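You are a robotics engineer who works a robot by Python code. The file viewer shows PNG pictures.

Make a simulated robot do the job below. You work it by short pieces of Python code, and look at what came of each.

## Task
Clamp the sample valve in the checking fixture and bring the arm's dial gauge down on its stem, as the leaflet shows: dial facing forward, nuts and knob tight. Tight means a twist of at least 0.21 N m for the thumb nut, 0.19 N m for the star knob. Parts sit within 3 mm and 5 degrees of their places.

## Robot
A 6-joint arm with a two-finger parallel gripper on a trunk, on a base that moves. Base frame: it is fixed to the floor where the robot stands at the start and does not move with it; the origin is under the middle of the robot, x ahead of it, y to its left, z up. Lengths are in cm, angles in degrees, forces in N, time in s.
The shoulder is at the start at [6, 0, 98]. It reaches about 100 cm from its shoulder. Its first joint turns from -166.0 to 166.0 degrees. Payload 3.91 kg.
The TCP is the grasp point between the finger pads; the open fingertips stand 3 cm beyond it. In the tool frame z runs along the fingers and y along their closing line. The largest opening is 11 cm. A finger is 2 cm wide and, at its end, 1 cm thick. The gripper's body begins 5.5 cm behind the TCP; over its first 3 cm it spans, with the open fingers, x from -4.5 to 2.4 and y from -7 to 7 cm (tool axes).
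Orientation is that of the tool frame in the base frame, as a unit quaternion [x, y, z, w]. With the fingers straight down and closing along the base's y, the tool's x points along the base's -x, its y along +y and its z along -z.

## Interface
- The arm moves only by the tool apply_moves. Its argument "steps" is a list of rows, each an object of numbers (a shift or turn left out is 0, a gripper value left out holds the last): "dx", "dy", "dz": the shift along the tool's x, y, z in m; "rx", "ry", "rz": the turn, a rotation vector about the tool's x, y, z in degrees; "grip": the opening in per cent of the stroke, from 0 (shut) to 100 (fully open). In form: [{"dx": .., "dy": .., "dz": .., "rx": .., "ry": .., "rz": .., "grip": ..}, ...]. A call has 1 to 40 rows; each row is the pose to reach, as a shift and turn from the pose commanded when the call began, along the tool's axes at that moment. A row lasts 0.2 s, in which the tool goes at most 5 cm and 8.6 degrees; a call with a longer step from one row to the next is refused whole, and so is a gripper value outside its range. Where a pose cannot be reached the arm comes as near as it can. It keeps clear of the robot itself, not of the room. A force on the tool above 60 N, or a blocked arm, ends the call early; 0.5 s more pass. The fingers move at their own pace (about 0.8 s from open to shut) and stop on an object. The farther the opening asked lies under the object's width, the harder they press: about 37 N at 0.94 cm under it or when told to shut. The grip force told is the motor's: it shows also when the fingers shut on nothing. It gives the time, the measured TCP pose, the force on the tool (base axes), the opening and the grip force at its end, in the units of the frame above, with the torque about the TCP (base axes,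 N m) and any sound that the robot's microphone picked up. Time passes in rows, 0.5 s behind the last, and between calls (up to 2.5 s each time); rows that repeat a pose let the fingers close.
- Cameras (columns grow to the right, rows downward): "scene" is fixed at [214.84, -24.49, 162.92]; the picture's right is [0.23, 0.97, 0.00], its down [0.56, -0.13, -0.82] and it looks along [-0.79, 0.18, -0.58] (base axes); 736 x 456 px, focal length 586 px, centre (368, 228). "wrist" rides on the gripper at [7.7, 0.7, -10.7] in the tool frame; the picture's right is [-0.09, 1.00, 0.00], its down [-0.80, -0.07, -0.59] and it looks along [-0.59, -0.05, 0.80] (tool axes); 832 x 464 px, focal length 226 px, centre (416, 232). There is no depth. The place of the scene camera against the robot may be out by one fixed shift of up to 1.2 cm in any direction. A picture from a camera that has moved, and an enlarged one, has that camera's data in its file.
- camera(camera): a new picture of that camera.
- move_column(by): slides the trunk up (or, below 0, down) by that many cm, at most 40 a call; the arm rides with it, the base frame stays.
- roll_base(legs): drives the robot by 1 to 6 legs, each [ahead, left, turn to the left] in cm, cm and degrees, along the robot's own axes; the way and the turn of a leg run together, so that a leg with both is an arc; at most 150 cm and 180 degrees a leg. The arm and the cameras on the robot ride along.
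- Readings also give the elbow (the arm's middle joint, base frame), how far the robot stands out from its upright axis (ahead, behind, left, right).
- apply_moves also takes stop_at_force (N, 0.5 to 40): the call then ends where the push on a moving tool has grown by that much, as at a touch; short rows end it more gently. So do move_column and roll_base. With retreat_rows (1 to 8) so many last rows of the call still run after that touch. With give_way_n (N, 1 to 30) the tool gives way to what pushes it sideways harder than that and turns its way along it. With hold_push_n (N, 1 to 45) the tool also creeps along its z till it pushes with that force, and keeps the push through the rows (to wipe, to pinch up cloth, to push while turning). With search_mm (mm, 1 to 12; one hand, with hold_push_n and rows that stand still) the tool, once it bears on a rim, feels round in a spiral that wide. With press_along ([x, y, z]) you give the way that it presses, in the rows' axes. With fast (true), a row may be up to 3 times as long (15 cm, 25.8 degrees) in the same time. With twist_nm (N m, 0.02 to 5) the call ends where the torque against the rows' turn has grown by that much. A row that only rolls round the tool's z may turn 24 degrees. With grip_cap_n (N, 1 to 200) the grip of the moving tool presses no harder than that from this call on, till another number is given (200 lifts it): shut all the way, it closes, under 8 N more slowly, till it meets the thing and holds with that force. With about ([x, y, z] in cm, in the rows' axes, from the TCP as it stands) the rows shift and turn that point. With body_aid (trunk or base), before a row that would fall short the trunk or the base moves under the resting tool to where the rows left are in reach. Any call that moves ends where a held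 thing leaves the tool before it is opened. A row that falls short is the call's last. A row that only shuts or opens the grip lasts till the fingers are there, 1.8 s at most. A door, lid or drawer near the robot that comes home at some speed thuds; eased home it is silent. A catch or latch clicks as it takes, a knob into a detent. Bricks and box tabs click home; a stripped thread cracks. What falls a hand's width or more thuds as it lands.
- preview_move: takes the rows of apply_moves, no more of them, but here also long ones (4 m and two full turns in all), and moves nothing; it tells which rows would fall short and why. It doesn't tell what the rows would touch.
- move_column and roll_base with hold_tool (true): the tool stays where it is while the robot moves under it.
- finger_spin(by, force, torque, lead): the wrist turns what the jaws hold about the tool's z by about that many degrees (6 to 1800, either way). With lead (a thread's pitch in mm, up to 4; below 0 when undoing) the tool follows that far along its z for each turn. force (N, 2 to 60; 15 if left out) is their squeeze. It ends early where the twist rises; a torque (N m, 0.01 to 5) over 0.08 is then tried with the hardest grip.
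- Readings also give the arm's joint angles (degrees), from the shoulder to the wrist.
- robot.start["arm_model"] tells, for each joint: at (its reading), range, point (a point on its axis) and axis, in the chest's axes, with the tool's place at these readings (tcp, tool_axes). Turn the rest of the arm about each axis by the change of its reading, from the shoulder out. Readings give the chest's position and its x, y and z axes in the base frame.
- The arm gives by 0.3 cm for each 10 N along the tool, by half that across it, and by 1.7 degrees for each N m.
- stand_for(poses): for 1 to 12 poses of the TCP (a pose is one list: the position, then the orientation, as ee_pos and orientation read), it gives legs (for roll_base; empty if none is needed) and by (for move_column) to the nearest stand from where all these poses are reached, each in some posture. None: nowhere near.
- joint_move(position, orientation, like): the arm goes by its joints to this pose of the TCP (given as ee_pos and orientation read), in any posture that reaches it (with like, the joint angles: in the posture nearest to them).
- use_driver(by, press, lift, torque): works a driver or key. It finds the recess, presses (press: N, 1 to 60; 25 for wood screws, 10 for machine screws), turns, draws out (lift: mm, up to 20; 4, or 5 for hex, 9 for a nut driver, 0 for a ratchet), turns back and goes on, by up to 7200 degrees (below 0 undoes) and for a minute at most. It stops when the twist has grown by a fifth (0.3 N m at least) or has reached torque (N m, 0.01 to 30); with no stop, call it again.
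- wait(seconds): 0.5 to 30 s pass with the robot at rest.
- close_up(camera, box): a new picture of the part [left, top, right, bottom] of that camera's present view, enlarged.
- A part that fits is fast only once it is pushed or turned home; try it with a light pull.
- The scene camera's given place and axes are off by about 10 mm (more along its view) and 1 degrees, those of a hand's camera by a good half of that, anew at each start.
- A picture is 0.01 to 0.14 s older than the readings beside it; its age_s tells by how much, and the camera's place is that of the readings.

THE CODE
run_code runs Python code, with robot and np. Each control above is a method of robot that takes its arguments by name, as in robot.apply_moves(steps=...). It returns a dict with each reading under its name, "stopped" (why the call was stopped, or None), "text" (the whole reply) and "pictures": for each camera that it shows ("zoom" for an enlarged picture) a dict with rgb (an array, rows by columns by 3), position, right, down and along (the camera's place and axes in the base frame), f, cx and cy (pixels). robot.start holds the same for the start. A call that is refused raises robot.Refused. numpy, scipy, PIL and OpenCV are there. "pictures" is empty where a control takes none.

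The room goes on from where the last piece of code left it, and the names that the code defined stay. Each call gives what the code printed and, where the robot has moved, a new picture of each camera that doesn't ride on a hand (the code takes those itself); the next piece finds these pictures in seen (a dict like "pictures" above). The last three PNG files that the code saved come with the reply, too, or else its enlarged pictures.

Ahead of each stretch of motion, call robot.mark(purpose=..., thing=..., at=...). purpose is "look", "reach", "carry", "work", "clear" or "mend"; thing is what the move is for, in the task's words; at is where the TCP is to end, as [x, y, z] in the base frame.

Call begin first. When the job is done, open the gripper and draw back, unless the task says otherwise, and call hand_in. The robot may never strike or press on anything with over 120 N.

Request:
begin()

```text
The code runs in /workdir/runs/start0.
time_s: 0.0
ee_pos: [73.59, 8.53, 116.44]
orientation: [0.045, 0.999, 0.0, 0.0]
contact_force: [0.5, 0.2, -0.4]
wrist_torque: [-0.01, -0.01, 0.02]
grip_width: 11.02
finger_force: 0.1
joint angles: [-12.8, 55.9, 0.0, 9.0, 0.0, 115.0, 18.0]
elbow: [38.11, 7.13, 126.26]
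trunk travel left (down, up): [-39.5, 14.5]
robot x, y, heading: [-0.25, -0.19, 0.2]
stands out: [78.2, 28.0, 28.0, 28.0]
chest position: [0.19, -0.01, 97.99]
chest axes: [[1.0, 0.0, -0.0019], [0.0, 1.0, -0.0005], [0.0019, 0.0005, 1.0]]
at 0 s; pictures: scene
```

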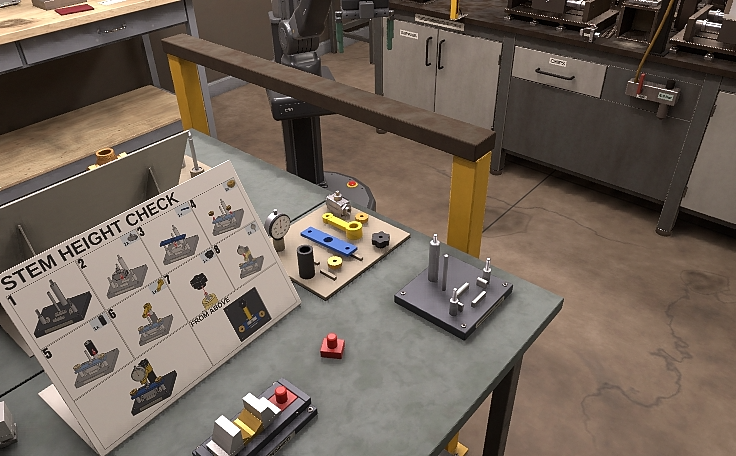

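```python
from PIL import Image
import json
def save(p,name):
    Image.fromarray(p['rgb']).save(name)
print({k:v for k,v in robot.start.items() if k not in('pictures','text')})
r=robot.close_up(camera='scene',box=[0,160,310,456]); save(r['pictures']['zoom'],'a.png')
print({k:v for k,v in r['pictures']['zoom'].items() if k!='rgb'}, r['pictures']['zoom']['rgb'].shape)
r=robot.close_up(camera='scene',box=[255,180,425,310]); save(r['pictures']['zoom'],'b.png')
r=robot.camera(camera='wrist'); save(r['pictures']['wrist'],'c.png')
print({k:v for k,v in r['pictures']['wrist'].items() if k!='rgb'})
```

```text
{'stopped': None, 'time_s': 0.0, 'ee_pos': [73.59, 8.53, 116.44], 'orientation': [0.045, 0.999, 0.0, 0.0], 'contact_force': [0.5, 0.2, -0.4], 'wrist_torque': [-0.01, -0.01, 0.02], 'grip_width': 11.02, 'finger_force': 0.1, 'joint angles': [-12.8, 55.9, 0.0, 9.0, 0.0, 115.0, 18.0], 'elbow': [38.11, 7.13, 126.26], 'trunk travel left (down, up)': [-39.5, 14.5], 'robot x, y, heading': [-0.25, -0.19, 0.2], 'stands out': [78.2, 28.0, 28.0, 28.0], 'chest position': [0.19, -0.01, 97.99], 'chest axes': [[1.0, 0.0, -0.0019], [0.0, 1.0, -0.0005], [0.0019, 0.0005, 1.0]], 'arm_model': {'at': [-12.77, 55.88, 0.0, 9.02, -0.01, 115.0, 18.0], 'range': [[-164.0, 164.0], [-84.0, 118.0], [0.0, 0.0], [2.0, 152.0], [-164.0, 164.0], [-115.0, 115.0], [-172.0, 172.0]], 'point': [[5.85, -0.04, -17.98], [5.81, -0.04, 0.02], [16.21, 2.31, 7.28], [37.74, 7.19, 28.35], [49.98, 9.96, 28.73], [73.02, 8.51, 39.17], [73.04, 8.51, 32.17]], 'axis': [[0.0019, 0.0005, -1.0], [-0.221, 0.9753, 0.0], [0.0, 0.0, 0.0], [-0.221, 0.9753, 0.0], [0.8823, 0.1999, 0.4261], [-0.2209, 0.9753, -0.0002], [0.0037, 0.0007, -1.0]], 'slides': [False, False, False, False, False, False, False], 'tcp': [73.09, 8.52, 18.67], 'tool_axes':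 [[-0.9958, 0.0914, -0.0037], [0.0914, 0.9958, 0.001], [0.0037, 0.0007, -1.0]]}}
{'position': array([214.84, -24.49, 162.92]), 'right': array([0.2254, 0.9743, 0.    ]), 'down': array([ 0.564 , -0.1305, -0.8154]), 'along': array([-0.7944,  0.1838, -0.5789]), 'f': 903.3, 'cx': 566.9, 'cy': 104.8, 'age_s': 0.096} (456, 736, 3)
{'position': array([ 65.88,   9.89, 126.94]), 'right': array([ 0.1783,  0.984 , -0.0014]), 'down': array([ 0.792 , -0.1427,  0.5936]), 'along': array([ 0.5839, -0.1069, -0.8047]), 'f': 226.2, 'cx': 416.0, 'cy': 232.0, 'age_s': 0.033}
at 0 s; pictures: a.png, b.png, c.png
```

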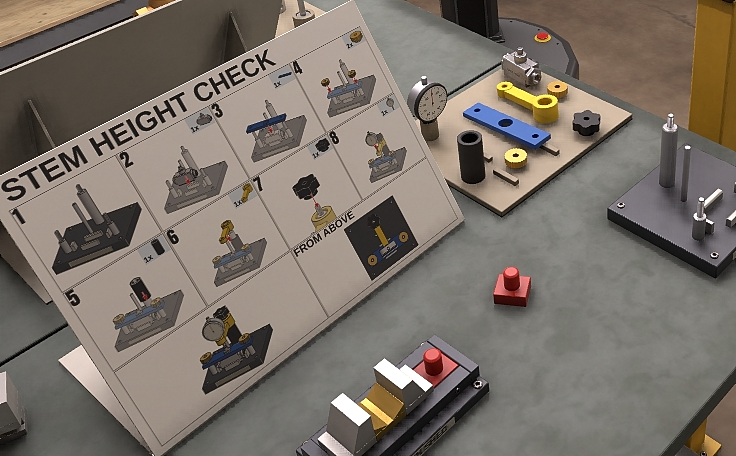

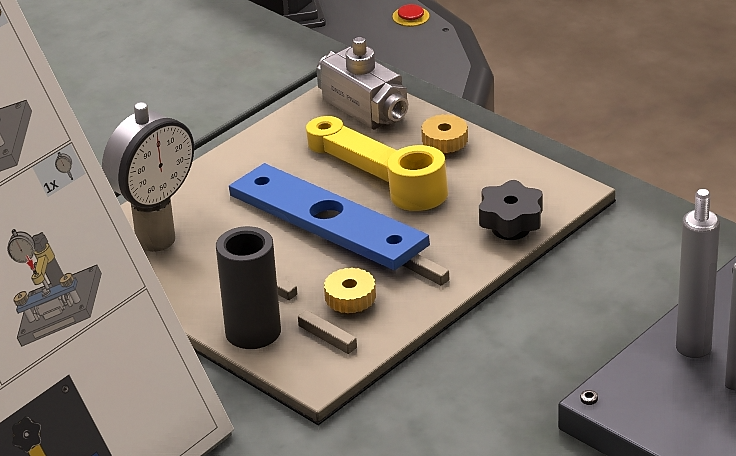

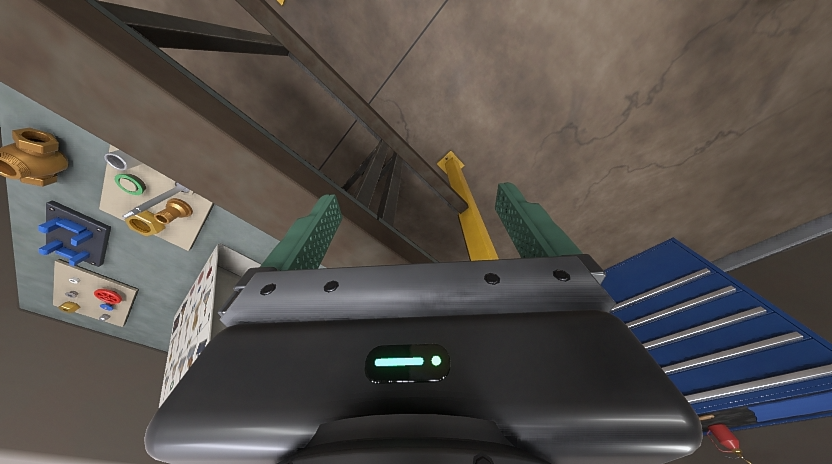

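```python
def zoom(box,name,cam='scene'):
    r=robot.close_up(camera=cam,box=box); p=r['pictures']['zoom']; save(p,name); return p
zoom([0,255,160,355],'a.png')
zoom([120,180,280,280],'b.png')
zoom([60,295,220,395],'c.png')
```

```text
at 0 s; pictures: a.png, b.png, c.png
```

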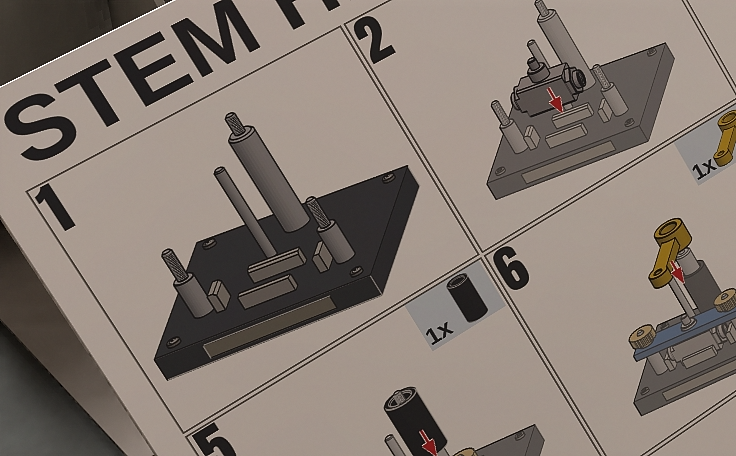

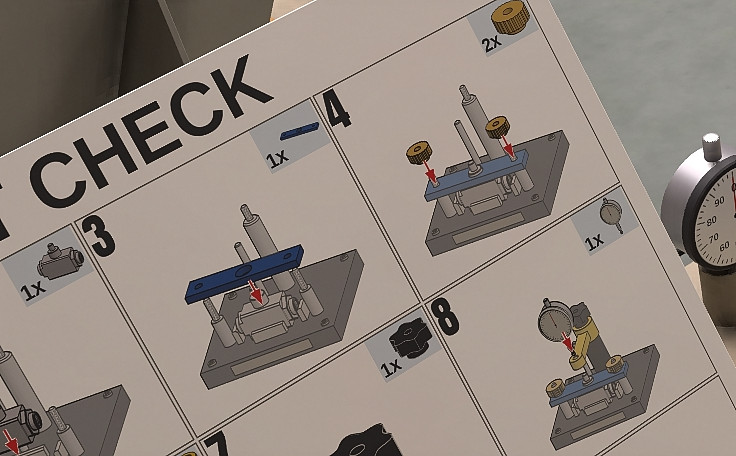

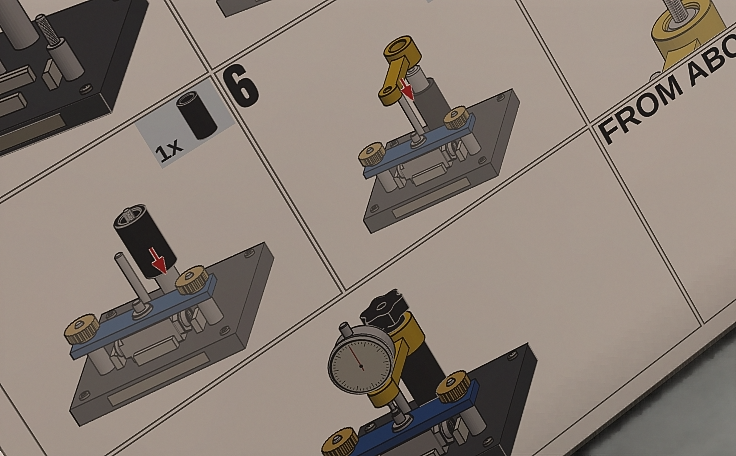

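```python
zoom([170,235,300,315],'a.png')
zoom([190,275,310,350],'b.png')
zoom([100,345,220,420],'c.png')
```

```text
at 0 s; pictures: a.png, b.png, c.png
```

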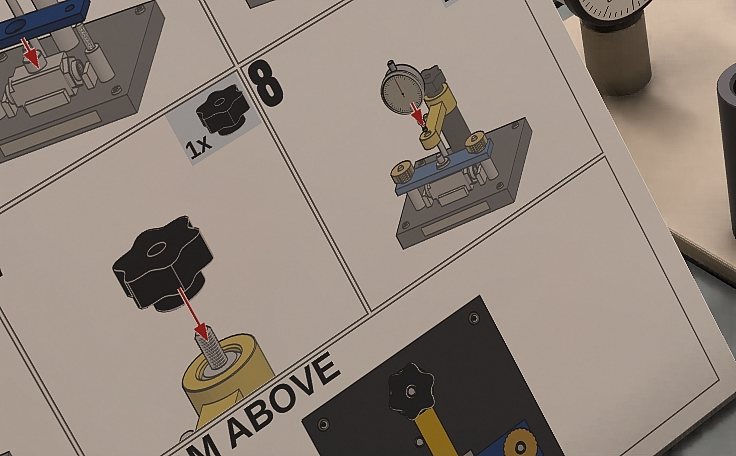

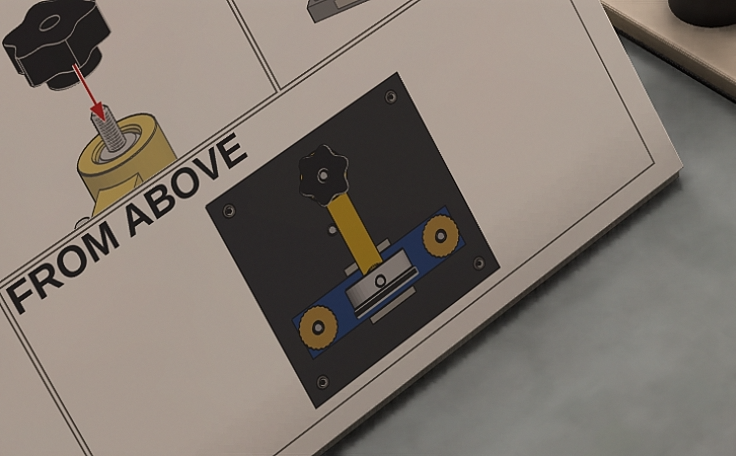

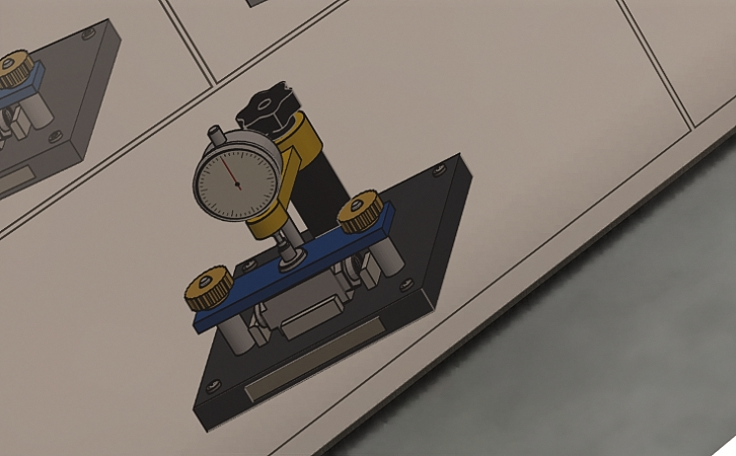

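```python
zf=zoom([385,225,530,345],'a.png')
zt1=zoom([290,185,400,255],'b.png')
zt2=zoom([255,200,365,300],'c.png')
```

```text
at 0 s; pictures: a.png, b.png, c.png
```

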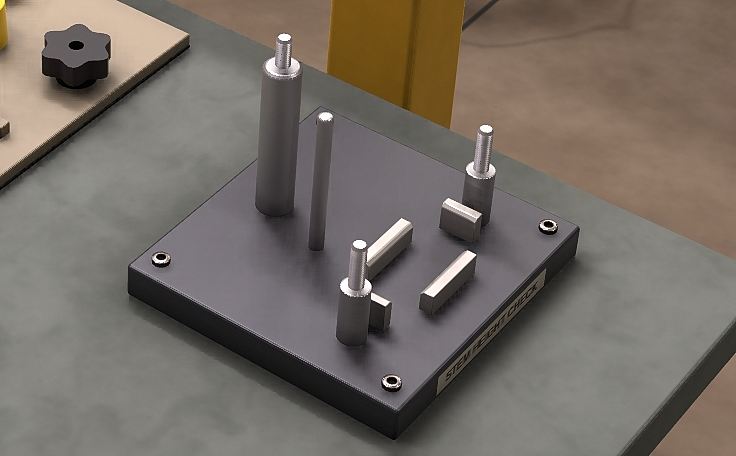

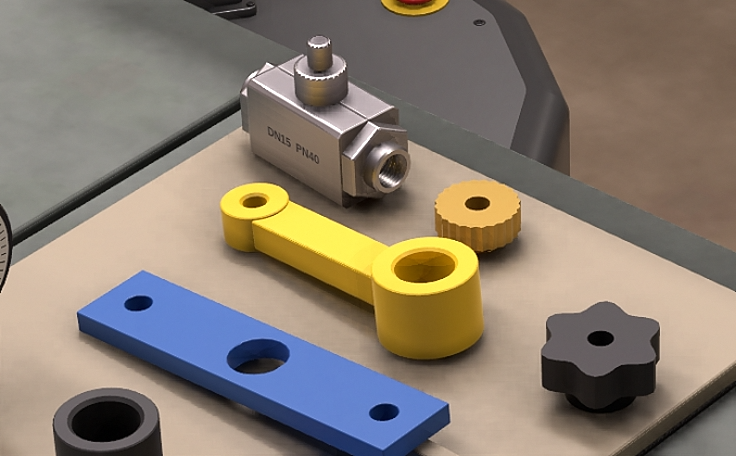

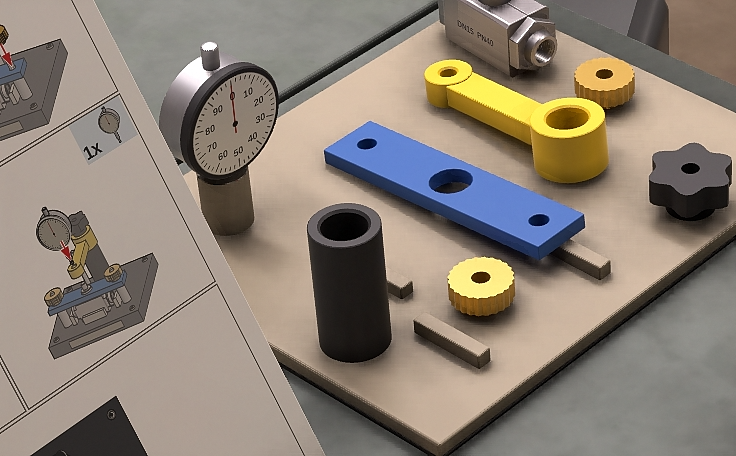

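```python
from scipy.spatial.transform import Rotation as Rot
import cv2
def ray(p,u,v):
    d=np.array(p['right'])*(u-p['cx'])/p['f']+np.array(p['down'])*(v-p['cy'])/p['f']+np.array(p['along'])
    return np.array(p['position'],float),d/np.linalg.norm(d)
def onz(p,u,v,z):
    o,d=ray(p,u,v); return o+d*(z-o[2])/d[2]
def proj(p,X):
    d=np.array(X,float)-np.array(p['position']); a=d@np.array(p['along'])
    return np.array([p['cx']+p['f']*(d@np.array(p['right']))/a,p['cy']+p['f']*(d@np.array(p['down']))/a])
def tri(rays):
    A=np.zeros((3,3));b=np.zeros(3)
    for o,d in rays:
        M=np.eye(3)-np.outer(d,d);A+=M;b+=M@o
    X=np.linalg.solve(A,b)
    return X,[float(np.linalg.norm(np.cross(X-o,d))) for o,d in rays]
np.set_printoptions(precision=3,suppress=True,linewidth=150)
S0=robot.camera(camera='scene')['pictures']['scene']
W0=robot.camera(camera='wrist')['pictures']['wrist']
z1=zoom([80,110,260,222],'a.png')
z2=zoom([0,110,290,272],'b.png','wrist')
z3=zoom([220,0,480,230],'c.png')
```

```text
at 0 s; pictures: a.png, b.png, c.png
```

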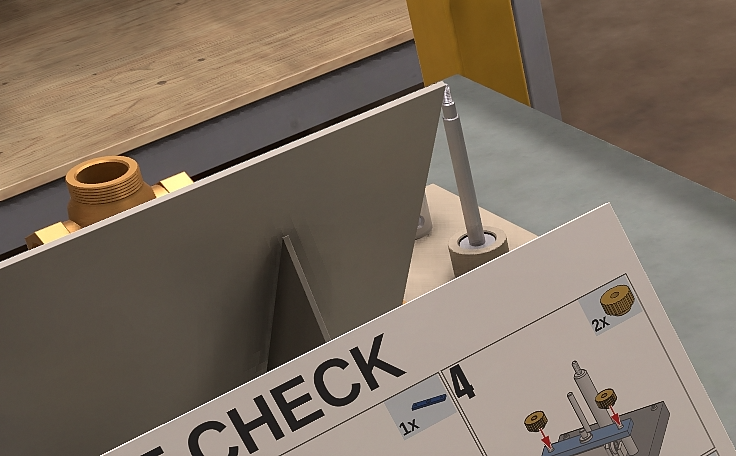

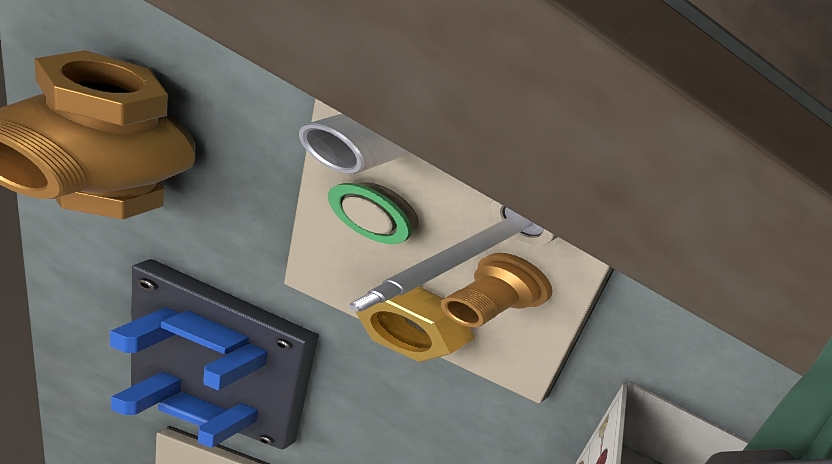

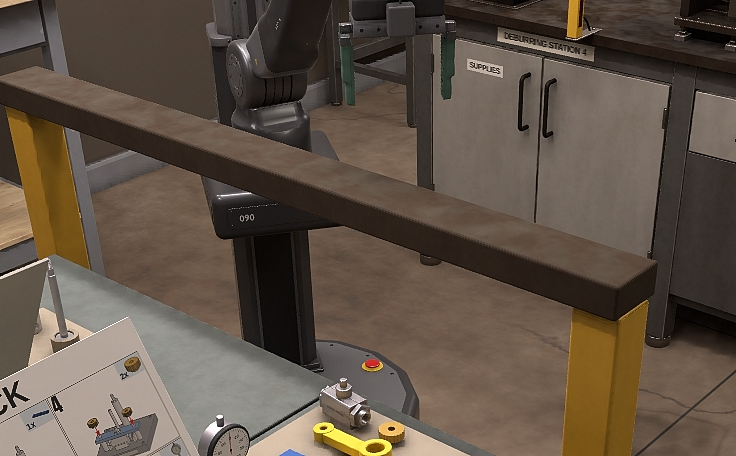

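```python
print('spindle tip',tri([ray(z1,447,88),ray(z2,353,304)]))
print('spindle base',tri([ray(z1,476,241),ray(z2,523,221)]))
print('leaflet2 corner',tri([ray(z1,443,82),ray(z2,626,383)]))
print('tray corner',tri([ray(z1,432,184),ray(z2,317,98)]))
print('finger L',proj(S0,[73.59-0.5,8.53-5.9,113.44]),'fingerR',proj(S0,[73.59+0.5,8.53+5.9,113.44]))
print(proj(z3,[73.59-0.5,8.53-5.9,113.44]),proj(z3,[73.59+0.5,8.53+5.9,113.44]))
for z in (72,75,78,81,84):
    print(z,'corner',onz(S0,563,298,z),'front2',onz(S0,430,456,z),'side far',onz(z1,455,75,z))
    c=[onz(zf,*q,z+1.5) for q in [(127,267),(322,107),(579,226),(398,410)]]
    print('   plate',c,[np.linalg.norm(c[i]-c[i-1]) for i in range(4)])
```

```text
spindle tip (array([ 76.061, -37.609,  98.026]), [0.32364797820350993, 0.32364797820347335])
spindle base (array([ 76.252, -37.563,  87.454]), [0.3760886033834419, 0.3760886033834716])
leaflet2 corner (array([ 84.076, -33.894,  98.36 ]), [5.038568137562015, 5.038568137562001])
tray corner (array([ 67.408, -41.037,  88.103]), [0.5895608072649767, 0.589560807264991])
finger L [345.839  55.038] fingerR [392.605  52.772]
[359.759 109.055] [452.487 104.563]
72 corner [127.168  41.694  72.   ] front2 [158.904  -0.534  72.   ] side far [ 17.058 -42.559  72.   ]
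   plate [array([119.139,   3.723,  73.5  ]), array([106.985,  20.2  ,  73.5  ]), array([121.762,  31.577,  73.5  ]), array([133.897,  15.273,  73.5  ])] [np.float64(18.740696570269797), np.float64(20.474454547184433), np.float64(18.649841900875533), np.float64(20.323986729002762)]
75 corner [130.061  39.51   75.   ] front2 [160.749  -1.324  75.   ] side far [ 23.584 -41.963  75.   ]
   plate [array([122.35 ,   2.777,  76.5  ]), array([110.603,  18.7  ,  76.5  ]), array([124.885,  29.696,  76.5  ]), array([136.613,  13.939,  76.5  ])] [np.float64(18.11195479314153), np.float64(19.787545984876747), np.float64(18.024148256247624), np.float64(19.642126293004015)]
78 corner [132.954  37.326  78.   ] front2 [162.595  -2.115  78.   ] side far [ 30.11  -41.367  78.   ]
   plate [array([125.56,   1.83,  79.5 ]), array([114.222,  17.201,  79.5  ]), array([128.008,  27.815,  79.5  ]), array([139.328,  12.605,  79.5  ])] [np.float64(17.48321301601326), np.float64(19.100637422569065), np.float64(17.39845461161974), np.float64(18.960265857005265)]
81 corner [135.846  35.142  81.   ] front2 [164.441  -2.905  81.   ] side far [ 36.636 -40.77   81.   ]
   plate [array([128.771,   0.884,  82.5  ]), array([117.84 ,  15.702,  82.5  ]), array([131.13 ,  25.934,  82.5  ]), array([142.044,  11.271,  82.5  ])] [np.float64(16.854471238884987), np.float64(18.41372886026138), np.float64(16.772760966991818), np.float64(18.27840542100653)]
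84 corner [138.739  32.958  84.   ] front2 [166.286  -3.696  84.   ] side far [ 43.162 -40.174  84.   ]
   plate [array([131.982,  -0.063,  85.5  ]), array([121.459,  14.203,  85.5  ]), array([134.253,  24.053,  85.5  ]), array([144.76 ,   9.937,  85.5  ])] [np.float64(16.225729461756735), np.float64(17.72682029795368), np.float64(16.147067322363945), np.float64(17.59654498500775)]
at 0 s; pictures: none, as the robot has not moved
```

```python
zfa=zoom([395,230,518,306],'a.png')
zfb=zoom([395,265,518,341],'b.png')
zta=zoom([290,183,413,259],'c.png')
```

```text
at 0 s; pictures: a.png, b.png, c.png
```

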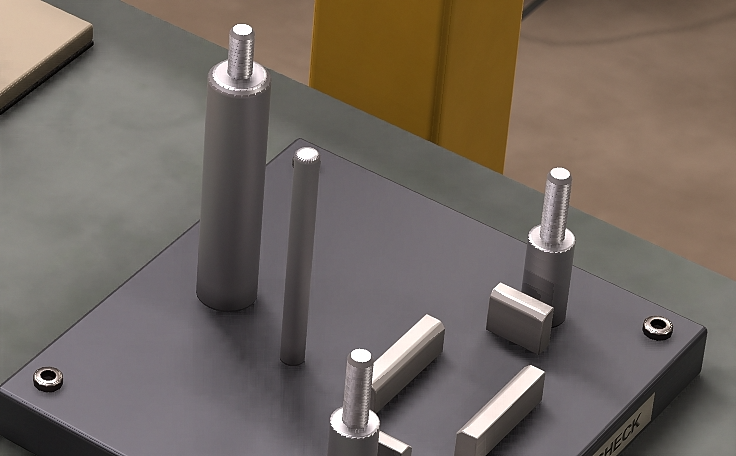

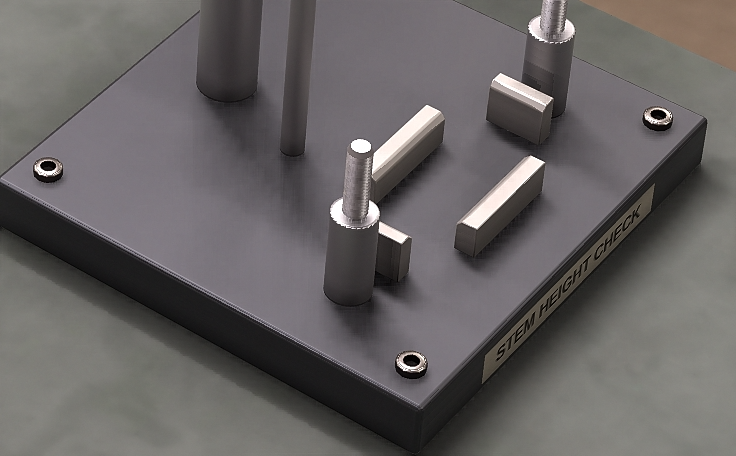

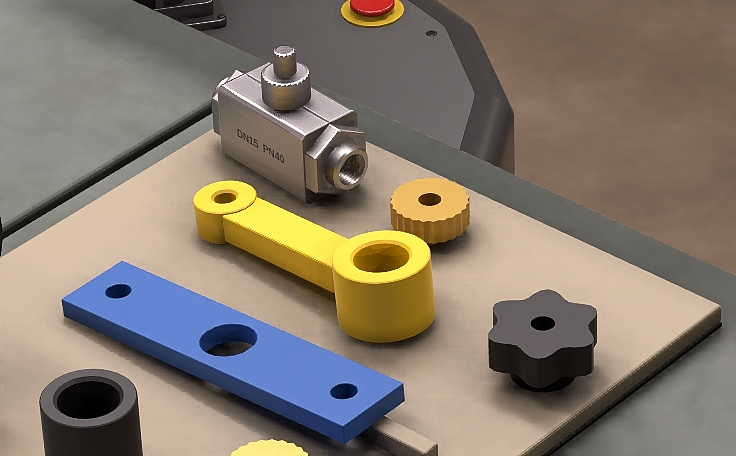

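```python
ZT=84.0
C0=np.array([138.74,32.96,0]);th=np.radians(37.2)
U=np.array([np.cos(th),np.sin(th),0]);V=np.array([-np.sin(th),np.cos(th),0]);Z=np.array([0,0,1.])
def tf(X): d=np.array(X)-C0; return np.array([d@U,d@V,X[2]])
def ft(a): return C0+a[0]*U+a[1]*V+a[2]*Z
def height(p,base,u,v):
    o,d=ray(p,u,v); t=((base[:2]-o[:2])@d[:2])/(d[:2]@d[:2]); return o+t*d
def wid(p,X,px): return px*((np.array(X)-p['position'])@p['along'])/p['f']
ZP=85.5
b=onz(zfb,420,452,ZT); print('plate corner',tf(b),tf(height(zfb,b,420,408)))
for n,p,bp,tops,w in [('column',zfa,(227,293),[(239,77),(242,30)],[62,26]),('pin',zfa,(292,358),[(307,154)],[25]),('studR',zfa,(546,312),[(551,238),(560,174)],[47,23]),('studL',zfb,(348,290),[(354,213),(360,147)],[50,25])]:
    b=onz(p,*bp,ZP); print(n,tf(b),[tf(height(p,b,*t)) for t in tops],[wid(p,b,x) for x in w])
for n,bp,tp in [('front blk L',(474,256),(474,229)),('front blk R',(543,187),(545,162)),('endR',(541,145),(543,106)),('endL',(398,283),(400,243)),('rear R',(443,140),(444,116))]:
    b=onz(zfb,*bp,ZP); print(n,tf(b),tf(height(zfb,b,*tp)))
ZR=84.7
print('tray',[tf(onz(zta,*q,ZR)) for q in [(720,306),(270,98)]],tf(onz(zt2,441,443,ZR)))
b=onz(zta,306,203,ZR);print('valve',tf(b),tf(height(zta,b,305,140)),tf(onz(zta,222,153,ZR)))
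zv=height(zta,b,305,140)[2]
print([tf(onz(zta,*q,zv)) for q in [(305,140),(356,112),(219,90)]])
b=onz(zta,386,314,ZR);print('arm hub',tf(b),tf(height(zta,b,381,258)),wid(zta,b,100),wid(zta,b,58))
b=onz(zta,226,228,ZR);print('arm eye',tf(b),tf(height(zta,b,224,197)),wid(zta,b,63),wid(zta,b,28))
b=onz(zta,430,220,ZR);print('nut1',tf(b),tf(height(zta,b,429,199)),wid(zta,b,80),wid(zta,b,22))
b=onz(zta,542,374,ZR);print('knob',tf(b),tf(height(zta,b,542,323)),wid(zta,b,112),wid(zta,b,60))
b=onz(zt2,355,338,ZR);print('spacer',tf(b),tf(height(zt2,b,344,224)),wid(zt2,b,73),wid(zt2,b,50))
b=onz(zt2,482,296,ZR);print('nut2',tf(b),tf(height(zt2,b,481,277)),wid(zt2,b,68))
b=onz(zt2,229,220,ZR);print('dial',tf(b),tf(height(zt2,b,224,172)),tf(height(zt2,b,209,47)),wid(zt2,b,52))
print('bar',[tf(onz(zta,*q,ZR+1.5)) for q in [(62,298),(122,261),(402,381),(343,425),(118,290),(228,340),(343,391)]])
print('leaflet',tf(onz(S0,300,303,ZT)),tf(onz(S0,100,456,ZT)),'red',tf(onz(S0,332,352,ZT)))
```

```text
plate corner [ -8.81  -22.278  84.   ] [ -8.968 -22.358  85.851]
column [-22.312 -13.237  85.5  ] [array([-22.479, -13.34 ,  94.641]), array([-22.503, -13.354,  96.526])] [np.float64(2.105984057704736), np.float64(0.8831546048439214)]
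pin [-18.759 -14.601  85.5  ] [array([-18.901, -14.684,  94.071])] [np.float64(0.8298890880002848)]
studR [-13.477  -7.167  85.5  ] [array([-13.661,  -7.253,  88.682]), array([-13.682,  -7.263,  91.387])] [np.float64(1.5856959473363699), np.float64(0.7759788678454577)]
studL [-13.636 -19.097  85.5  ] [array([-13.712, -19.139,  88.759]), array([-13.753, -19.161,  91.471])] [np.float64(1.5815369659202239), np.float64(0.7907684829601119)]
front blk L [-11.393 -15.201  85.5  ] [-11.5   -15.254  86.639]
front blk R [-11.38  -10.927  85.5  ] [-11.434 -10.952  86.575]
endR [-12.496  -9.16   85.5  ] [-12.611  -9.214  87.174]
endL [-12.592 -17.814  85.5  ] [-12.675 -17.858  87.198]
rear R [-15.133 -11.029  85.5  ] [-15.195 -11.06   86.538]
tray [array([-35.696,  -2.76 ,  84.7  ]), array([-58.713,  -2.857,  84.7  ])] [-35.88  -30.544  84.7  ]
valve [-52.415  -7.646  84.7  ] [-52.386  -7.619  87.678] [-57.421  -7.147  84.7  ]
[array([-52.386,  -7.619,  87.678]), array([-52.185,  -4.826,  87.678]), array([-57.458,  -7.107,  87.678])]
arm hub [-45.104 -11.262  84.7  ] [-45.218 -11.363  87.296] 3.784093124592762 2.194774012263802
arm eye [-53.662 -10.946  84.7  ] [-53.675 -10.959  86.169] 2.4676931929538246 1.0967525302016998
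nut1 [-47.877  -5.412  84.7  ] [-47.902  -5.433  85.698] 3.1438518669423043 0.8645592634091338
knob [-38.209 -10.421  84.7  ] [-38.232 -10.439  87.037] 4.140195128141499 2.217961675790088
spacer [-43.732 -27.873  84.7  ] [-43.794 -27.94   91.237] 3.3211115932413398 2.274733967973521
nut2 [-41.337 -21.935  84.7  ] [-41.344 -21.941  85.827] 3.1565159177422606
dial [-54.632 -25.439  84.7  ] [-54.623 -25.429  87.569] [-54.66  -25.474  94.716] 2.5059630377400417
bar [array([-53.708, -19.781,  86.2  ]), array([-53.666, -16.629,  86.2  ]), array([-40.608, -15.547,  86.2  ]), array([-40.536, -18.853,  86.2  ]), array([-52.46 , -18.076,  86.2  ]), array([-47.144, -17.746,  86.2  ]), array([-41.854, -17.359,  86.2  ])]
leaflet [-39.2   -34.525  84.   ] [-38.325 -77.57   84.   ] red [-25.64  -39.955  84.   ]
at 0 s; pictures: none, as the robot has not moved
```

```python
def Rdown(psi):
    # psi: direction of tool x in bench axes (0 = towards the front)
    a=np.radians(psi); x=np.cos(a)*U+np.sin(a)*V; z=-Z; y=np.cross(z,x)
    return np.column_stack([x,y,z])
def pose(a,psi): return list(map(float,ft(a)))+list(map(float,Rot.from_matrix(Rdown(psi)).as_quat()))
tray=[pose((-55,-6,88.5),0),pose((-54.6,-25.4,93),0),pose((-43.7,-27.9,92),0),pose((-55,-6,100),0),pose((-54.6,-25.4,103),0)]
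fix=[pose((-13.6,-13.1,90),0),pose((-22.3,-13.2,108),0),pose((-13.6,-7.1,92),0),pose((-13.6,-19.1,92),0)]
for ps in (tray+fix,tray,fix):
    r=robot.stand_for(poses=ps); print(r['text'])
    if r.get('legs'):
        x=np.array([-0.25,-0.19,0]);h=0.2
        for l in r['legs']:
            print(l)
zoom([295,215,385,271],'a.png')
zoom([290,245,380,301],'b.png')
```

```text
legs: [[75.0, 22.5, 0.0]]
by: 0.0
[75.0, 22.5, 0.0]
legs: [[60.0, 7.5, 0.0]]
by: 0.0
[60.0, 7.5, 0.0]
legs: [[75.0, 22.5, 0.0]]
by: 0.0
[75.0, 22.5, 0.0]
at 0 s; pictures: scene, a.png, b.png
```

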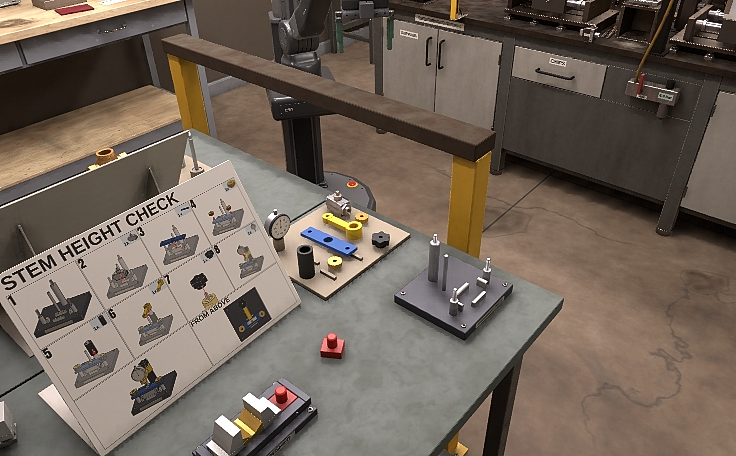

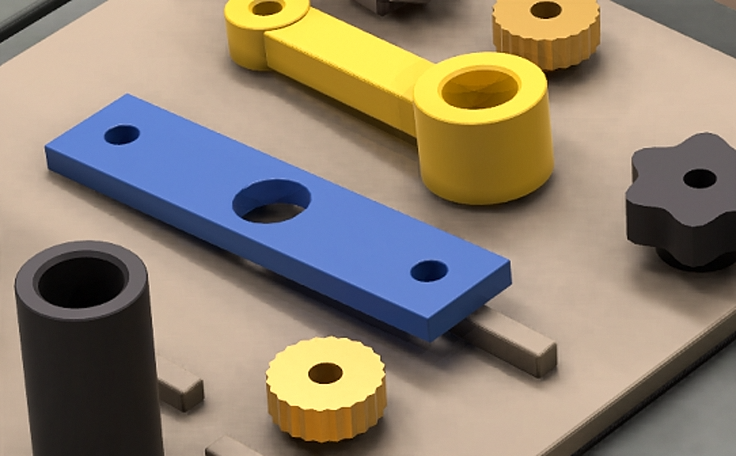

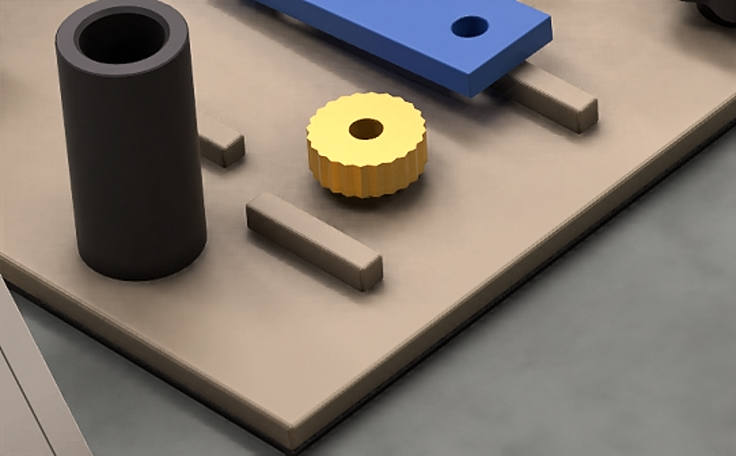

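```python
from scipy.spatial.transform import Slerp
LOG=[]
ST={'r':robot.start}
def cur():
    r=ST['r']; return np.array(r['ee_pos'],float),Rot.from_quat(r['orientation']).as_matrix()
def note(r,quiet=False):
    ST['r']=r; LOG.append({k:v for k,v in r.items() if k!='pictures'})
    p,R=cur()
    if not quiet:
        x=R[:,0]; 
        print('t',r.get('time_s'),'stop:',r.get('stopped'),'| bench',tf(p),'psi %.2f'%np.degrees(np.arctan2(x@V,x@U)),'z-axis',np.degrees([R[:,2]@U,R[:,2]@V]).round(2),'| F',r.get('contact_force'),'T',r.get('wrist_torque'),'grip',r.get('grip_width'),r.get('finger_force'),'J',r.get('joint angles'))
    return r
def dense(wps,rad):
    # wps: list of (p,R,grip); returns dense samples with rounded corners
    P=[np.array(w[0],float) for w in wps]; n=len(P)
    pts=[];par=[]
    L=[np.linalg.norm(P[i+1]-P[i]) for i in range(n-1)]
    a=[0]*n;b=[0]*n
    for i in range(1,n-1):
        r_=rad[i-1] if hasattr(rad,'__len__') else rad
        a[i]=min(r_/max(L[i-1],1e-6),0.5 if i>1 else 0.8); b[i]=min(r_/max(L[i],1e-6),0.5 if i<n-2 else 0.8)
    for i in range(n-1):
        for s in np.linspace(b[i],1-a[i+1],60,endpoint=(i==n-2)):
            pts.append(P[i]+(P[i+1]-P[i])*s);par.append(i+s)
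        if i<n-2:
            A=P[i+1]+(P[i]-P[i+1])*a[i+1];B=P[i+1]+(P[i+2]-P[i+1])*b[i+1]
            for s in np.linspace(0,1,40,endpoint=False):
                pts.append((1-s)**2*A+2*s*(1-s)*P[i+1]+s*s*B);par.append(i+1+(-(1-s)**2*a[i+1]+s*s*b[i+1]))
    return np.array(pts),np.array(par)
def mkrows(wps,start=None,v=4.0,w=7.5,rad=4.0,acc=0.35,g0=None):
    p0,R0=start if start is not None else cur()
    W=[(p0,R0,g0)]+list(wps)
    pts,par=dense(W,rad)
    sl=Slerp(np.arange(len(W)),Rot.from_matrix([x[1] for x in W]))
    Rs=sl(np.clip(par,0,len(W)-1))
    ds=np.maximum(np.linalg.norm(np.diff(pts,axis=0),axis=1)/v,np.degrees((Rs[:-1].inv()*Rs[1:]).magnitude())/w)
    S=np.r_[0,np.cumsum(ds+1e-9)];T=S[-1]
    n=max(1,int(np.ceil(T)))
    while True:
        st=np.minimum(1,np.minimum(acc*(np.arange(n)+1),acc*(n-np.arange(n))))
        if st.sum()>=T: break
        n+=1
    ss=np.cumsum(st)/st.sum()*T
    rows=[]
    gs=[x[2] for x in W]
    for s in ss:
        p=np.array([np.interp(s,S,pts[:,k]) for k in range(3)]);q=float(np.clip(np.interp(s,S,par),0,len(W)-1))
        d=R0.T@(p-p0)/100;rv=np.degrees(Rot.from_matrix(R0.T@sl(q).as_matrix()).as_rotvec())
        row=dict(dx=float(d[0]),dy=float(d[1]),dz=float(d[2]),rx=float(rv[0]),ry=float(rv[1]),rz=float(rv[2]))
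        k=min(int(np.ceil(q-1e-6)),len(W)-1)
        if gs[k] is not None: row['grip']=float(gs[k])
        rows.append(row)
    return rows
def go(wps,v=4.0,w=7.5,rad=4.0,acc=0.35,start=None,**kw):
    rows=mkrows(wps,start=start,v=v,w=w,rad=rad,acc=acc)
    return note(robot.apply_moves(steps=rows,**kw))
def G(cm): return float(np.clip(cm/11.0*100,0,100))
def leg_to(x0,h0,x1,h1):
    t=np.radians(h1-h0);c,s=np.cos(np.radians(h0)),np.sin(np.radians(h0))
    d=np.array([[c,s],[-s,c]])@(np.array(x1)[:2]-np.array(x0)[:2])
    Vm=np.eye(2) if abs(t)<1e-6 else np.array([[np.sin(t),-(1-np.cos(t))],[1-np.cos(t),np.sin(t)]])/t
    a=np.linalg.solve(Vm,d);return [float(a[0]),float(a[1]),float(h1-h0)]
zc=zoom([255,70,395,220],'a.png')
zl=zoom([420,290,620,456],'b.png')
zw=zoom([250,100,530,280],'c.png','wrist')
for q in [(290,50),(385,143),(393,152),(452,162)]: print(tf(onz(W0,*q,0)))
R1=np.array([[-1,0,0],[0,1,0],[0,0,-1.]])
rows=mkrows([([36,-11,117],R1,None)]);print(len(rows),robot.preview_move(steps=rows)['text'])
```

```text
[-116.379   -7.804    0.   ]
[-61.565 -10.728   0.   ]
[-55.35  -11.532   0.   ]
[-27.142   6.77    0.   ]
13 every row is in reach
at 0 s; pictures: scene, a.png, b.png, c.png
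```

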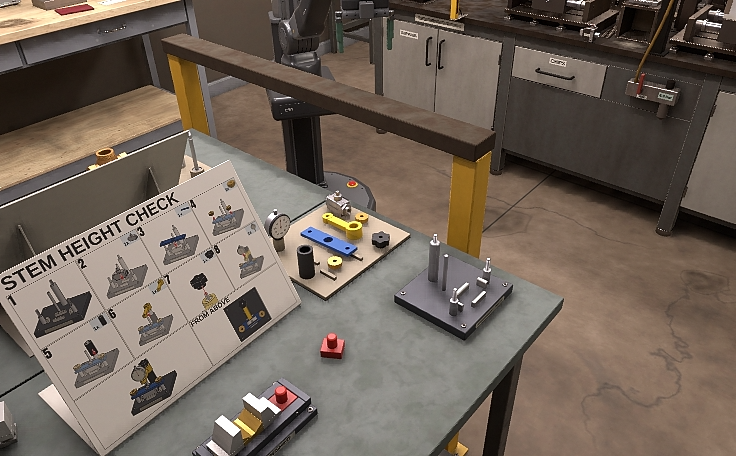

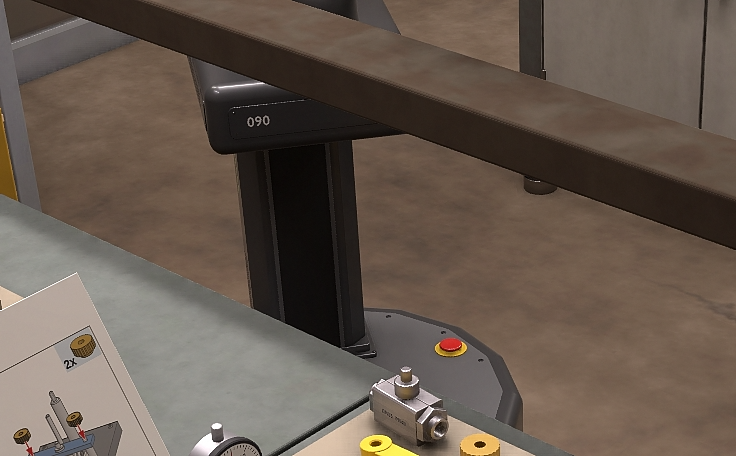

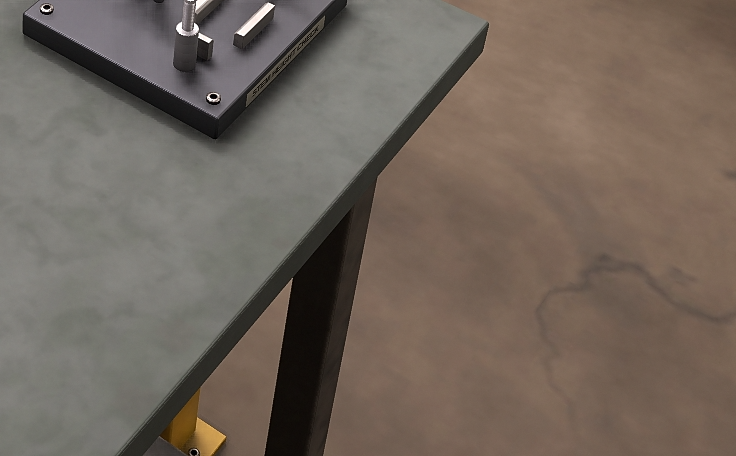

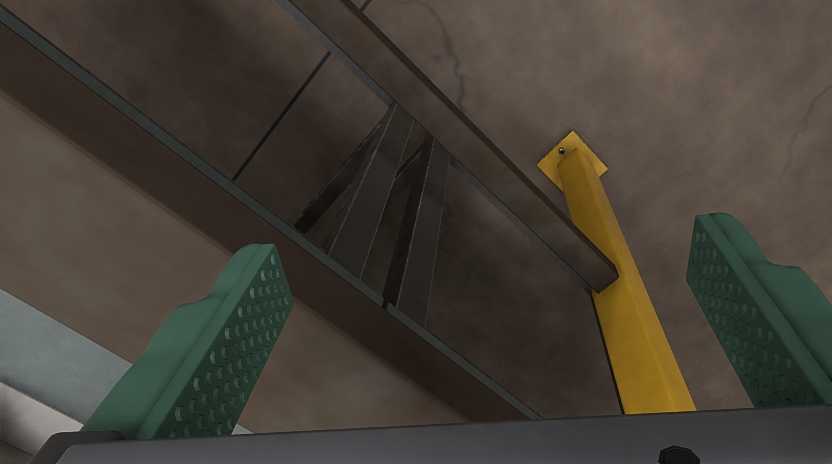

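```python
for q in [(214,150),(405,134)]:
    o,d=ray(zc,*q); print([ (o+d*(x-o[0])/d[0]).round(1) for x in (10,14,18)])
robot.mark(purpose='reach',thing='sample valve',at=[float(x) for x in ft((-15,-14,117))])
go([([36,-11,117],R1,None)],v=4.6)
b=ST['r']['robot x, y, heading']
leg=leg_to([0,0],0,ft((-3,52,0)),0);print(leg)
r=note(robot.roll_base(legs=[leg]));print(r['text'])
W1=robot.camera(camera='wrist')['pictures']['wrist'];save(W1,'a.png')
```

```text
[array([ 10. , -13. ,  69.2]), array([ 14. , -13.2,  71. ]), array([ 18. , -13.5,  72.8])]
[array([10. , 10.8, 68.9]), array([14. , 10.1, 70.7]), array([18. ,  9.5, 72.5])]
t 3.0 stop: None | bench [-108.527   27.3    117.   ] psi 142.46 z-axis [ 0.25 -0.05] | F [0.9, -0.1, -0.4] T [-0.01, -0.01, 0.04] grip 11.02 0.0 J [8.4, -0.3, 0.0, 87.7, 0.2, 92.4, -8.1]
[104.91125627308392, 72.56575839267109, 0.0]
t 9.4 stop: None | bench [ 18.343  20.263 117.05 ] psi 141.08 z-axis [0.16 0.02] | F [0.1, -0.1, 0.1] T [-0.01, -0.01, 0.02] grip 11.02 0.1 J [8.4, -0.2, 0.0, 87.7, 0.2, 92.4, -8.0]
time_s: 9.4
ee_pos: [141.1, 60.19, 117.05]
orientation: [0.015, 1.0, 0.001, 0.001]
contact_force: [0.1, -0.1, 0.1]
wrist_torque: [-0.01, -0.01, 0.02]
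grip_width: 11.02
finger_force: 0.1
joint angles: [8.4, -0.2, 0.0, 87.7, 0.2, 92.4, -8.0]
elbow: [106.71, 72.58, 141.22]
trunk travel left (down, up): [-39.5, 14.5]
robot x, y, heading: [105.44, 71.83, -1.2]
stands out: [40.4, 28.0, 28.0, 28.0]
chest position: [105.53, 71.99, 98.04]
chest axes: [[0.9997, -0.0233, 0.0001], [0.0233, 0.9997, 0.0003], [-0.0001, -0.0003, 1.0]]
at 9 s; pictures: scene, a.png
```

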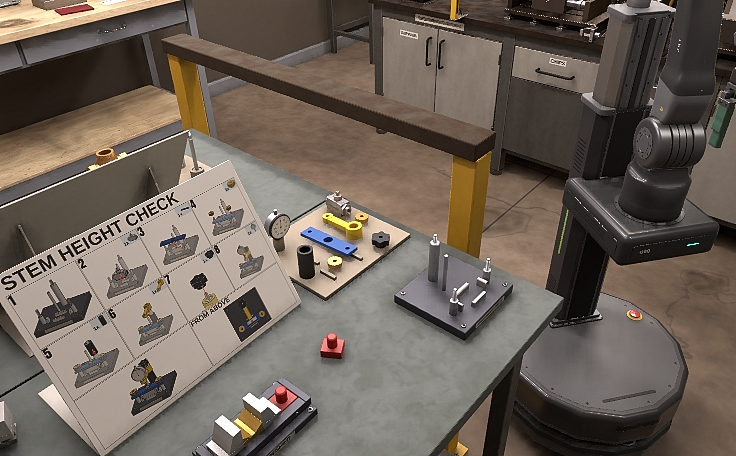

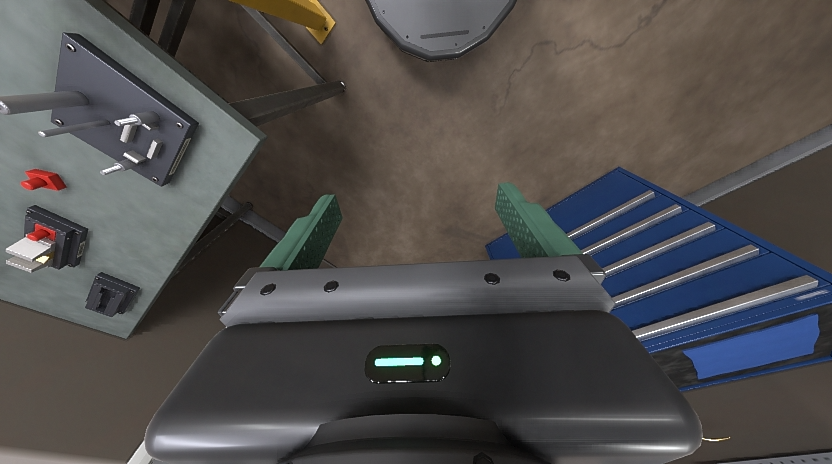

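```python
for n,q in [('cab',(487,245)),('cab',(618,168)),('leg',(342,88)),('leg2',(248,207)),('base front',(430,60))]: print(n,tf(onz(W1,*q,0)))
X,e=tri([ray(S0,563,298),ray(W1,267,135)]);print('corner',tf(X),e)
print('far corner',tf(onz(W1,128,339,X[2])))
w1f=zoom([0,25,215,195],'a.png','wrist')
S1=seen['scene']
zc=zoom([540,130,736,290],'b.png')
```

```text
cab [126.057 -10.843   0.   ]
cab [129.673  76.725   0.   ]
leg [-5.024 -5.946  0.   ]
leg2 [  -9.235 -104.215    0.   ]
base front [16.225 31.37   0.   ]
corner [ 0.836 -0.857 84.59 ] [0.6130027699284549, 0.6130027699284363]
far corner [  -2.293 -105.4     84.59 ]
at 9 s; pictures: a.png, b.png
```

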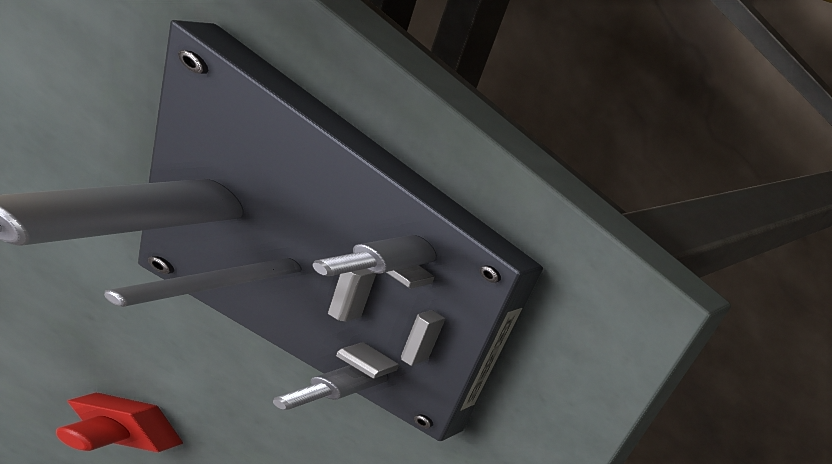

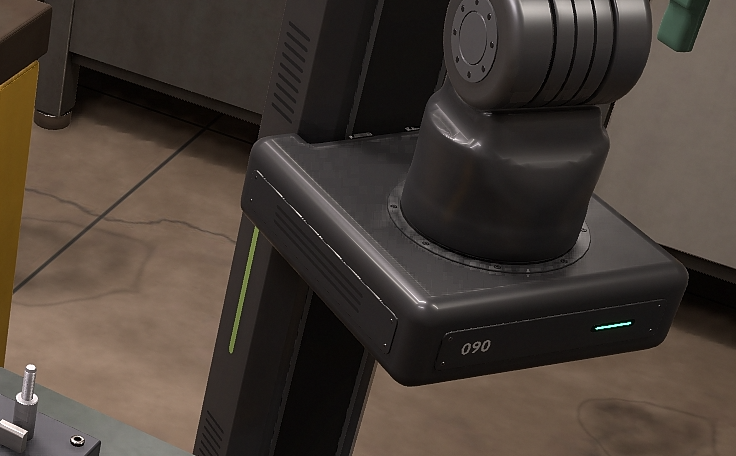

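```python
cp=np.array(ST['r']['chest position']);ca=np.array(ST['r']['chest axes'])
for q in [(420,305),(688,268),(490,232)]:
    for z in (78,80): print(q,z,ca@(onz(zc,*q,z)-cp))
def basepose():
    cp=np.array(ST['r']['chest position']);ca=np.array(ST['r']['chest axes'])
    return cp[:2],np.degrees(np.arctan2(ca[0][1],ca[0][0]))
print(basepose())
x0,h0=basepose()
leg=leg_to(x0,h0,ft((46,-26,0)),37.2-180);print(leg)
# check the arc
for s in np.linspace(0,1,9):
    t=np.radians(leg[2]*s)+1e-9;Vm=np.array([[np.sin(t),-(1-np.cos(t))],[1-np.cos(t),np.sin(t)]])/t
    c,sn=np.cos(np.radians(h0)),np.sin(np.radians(h0))
    x=x0+np.array([[c,-sn],[sn,c]])@Vm@(np.array(leg[:2])*s)
    h=np.radians(h0)+t
    hand=x+np.array([[np.cos(h),-np.sin(h)],[np.sin(h),np.cos(h)]])@np.array([36,-11])
    print(tf(np.r_[x,0])[:2],tf(np.r_[hand,0])[:2])
```

```text
(420, 305) 78 [ 10.891  -8.788 -20.038]
(420, 305) 80 [ 13.261 -10.792 -18.038]
(688, 268) 78 [ 10.677  17.536 -20.046]
(688, 268) 80 [ 13.052  14.912 -18.046]
(490, 232) 78 [  1.956   3.717 -20.041]
(490, 232) 80 [  4.536   1.419 -18.041]
(array([105.53,  71.99]), np.float64(-1.335150557020943))
[74.18126757096022, 93.61297970929505, -141.46484944297907]
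[-2.855 51.167] [18.452 20.135]
[11.975 52.264] [22.85  16.226]
[26.438 48.804] [25.852 11.166]
[39.167 41.114] [27.175  5.432]
[48.958 29.922] [26.695 -0.432]
[54.887 16.284] [24.456 -5.873]
[56.393  1.489] [ 20.67  -10.377]
[ 53.335 -13.064] [ 15.694 -13.518]
[ 46. -26.] [ 10. -15.]
at 9 s; pictures: none, as the robot has not moved
```

```python
leg=leg_to(x0,h0,ft((44,-29,0)),37.2-180)
r=note(robot.roll_base(legs=[leg]))
x0,h0=basepose();print(tf(np.r_[x0,0]),h0-37.2)
W2=robot.camera(camera='wrist')['pictures']['wrist'];save(W2,'a.png')
w2f=zoom([330,150,520,270],'b.png','wrist')
```

```text
t 15.7 stop: None | bench [  9.94 -18.38 117.02] psi 0.61 z-axis [-0.07 -0.22] | F [0.0, -0.5, 0.7] T [-0.02, 0.0, -0.02] grip 11.02 0.0 J [8.4, -0.2, 0.0, 87.7, 0.2, 92.4, -8.1]
[ 45.914 -28.661   0.   ] -179.1039146312511
at 16 s; pictures: scene, a.png, b.png
```

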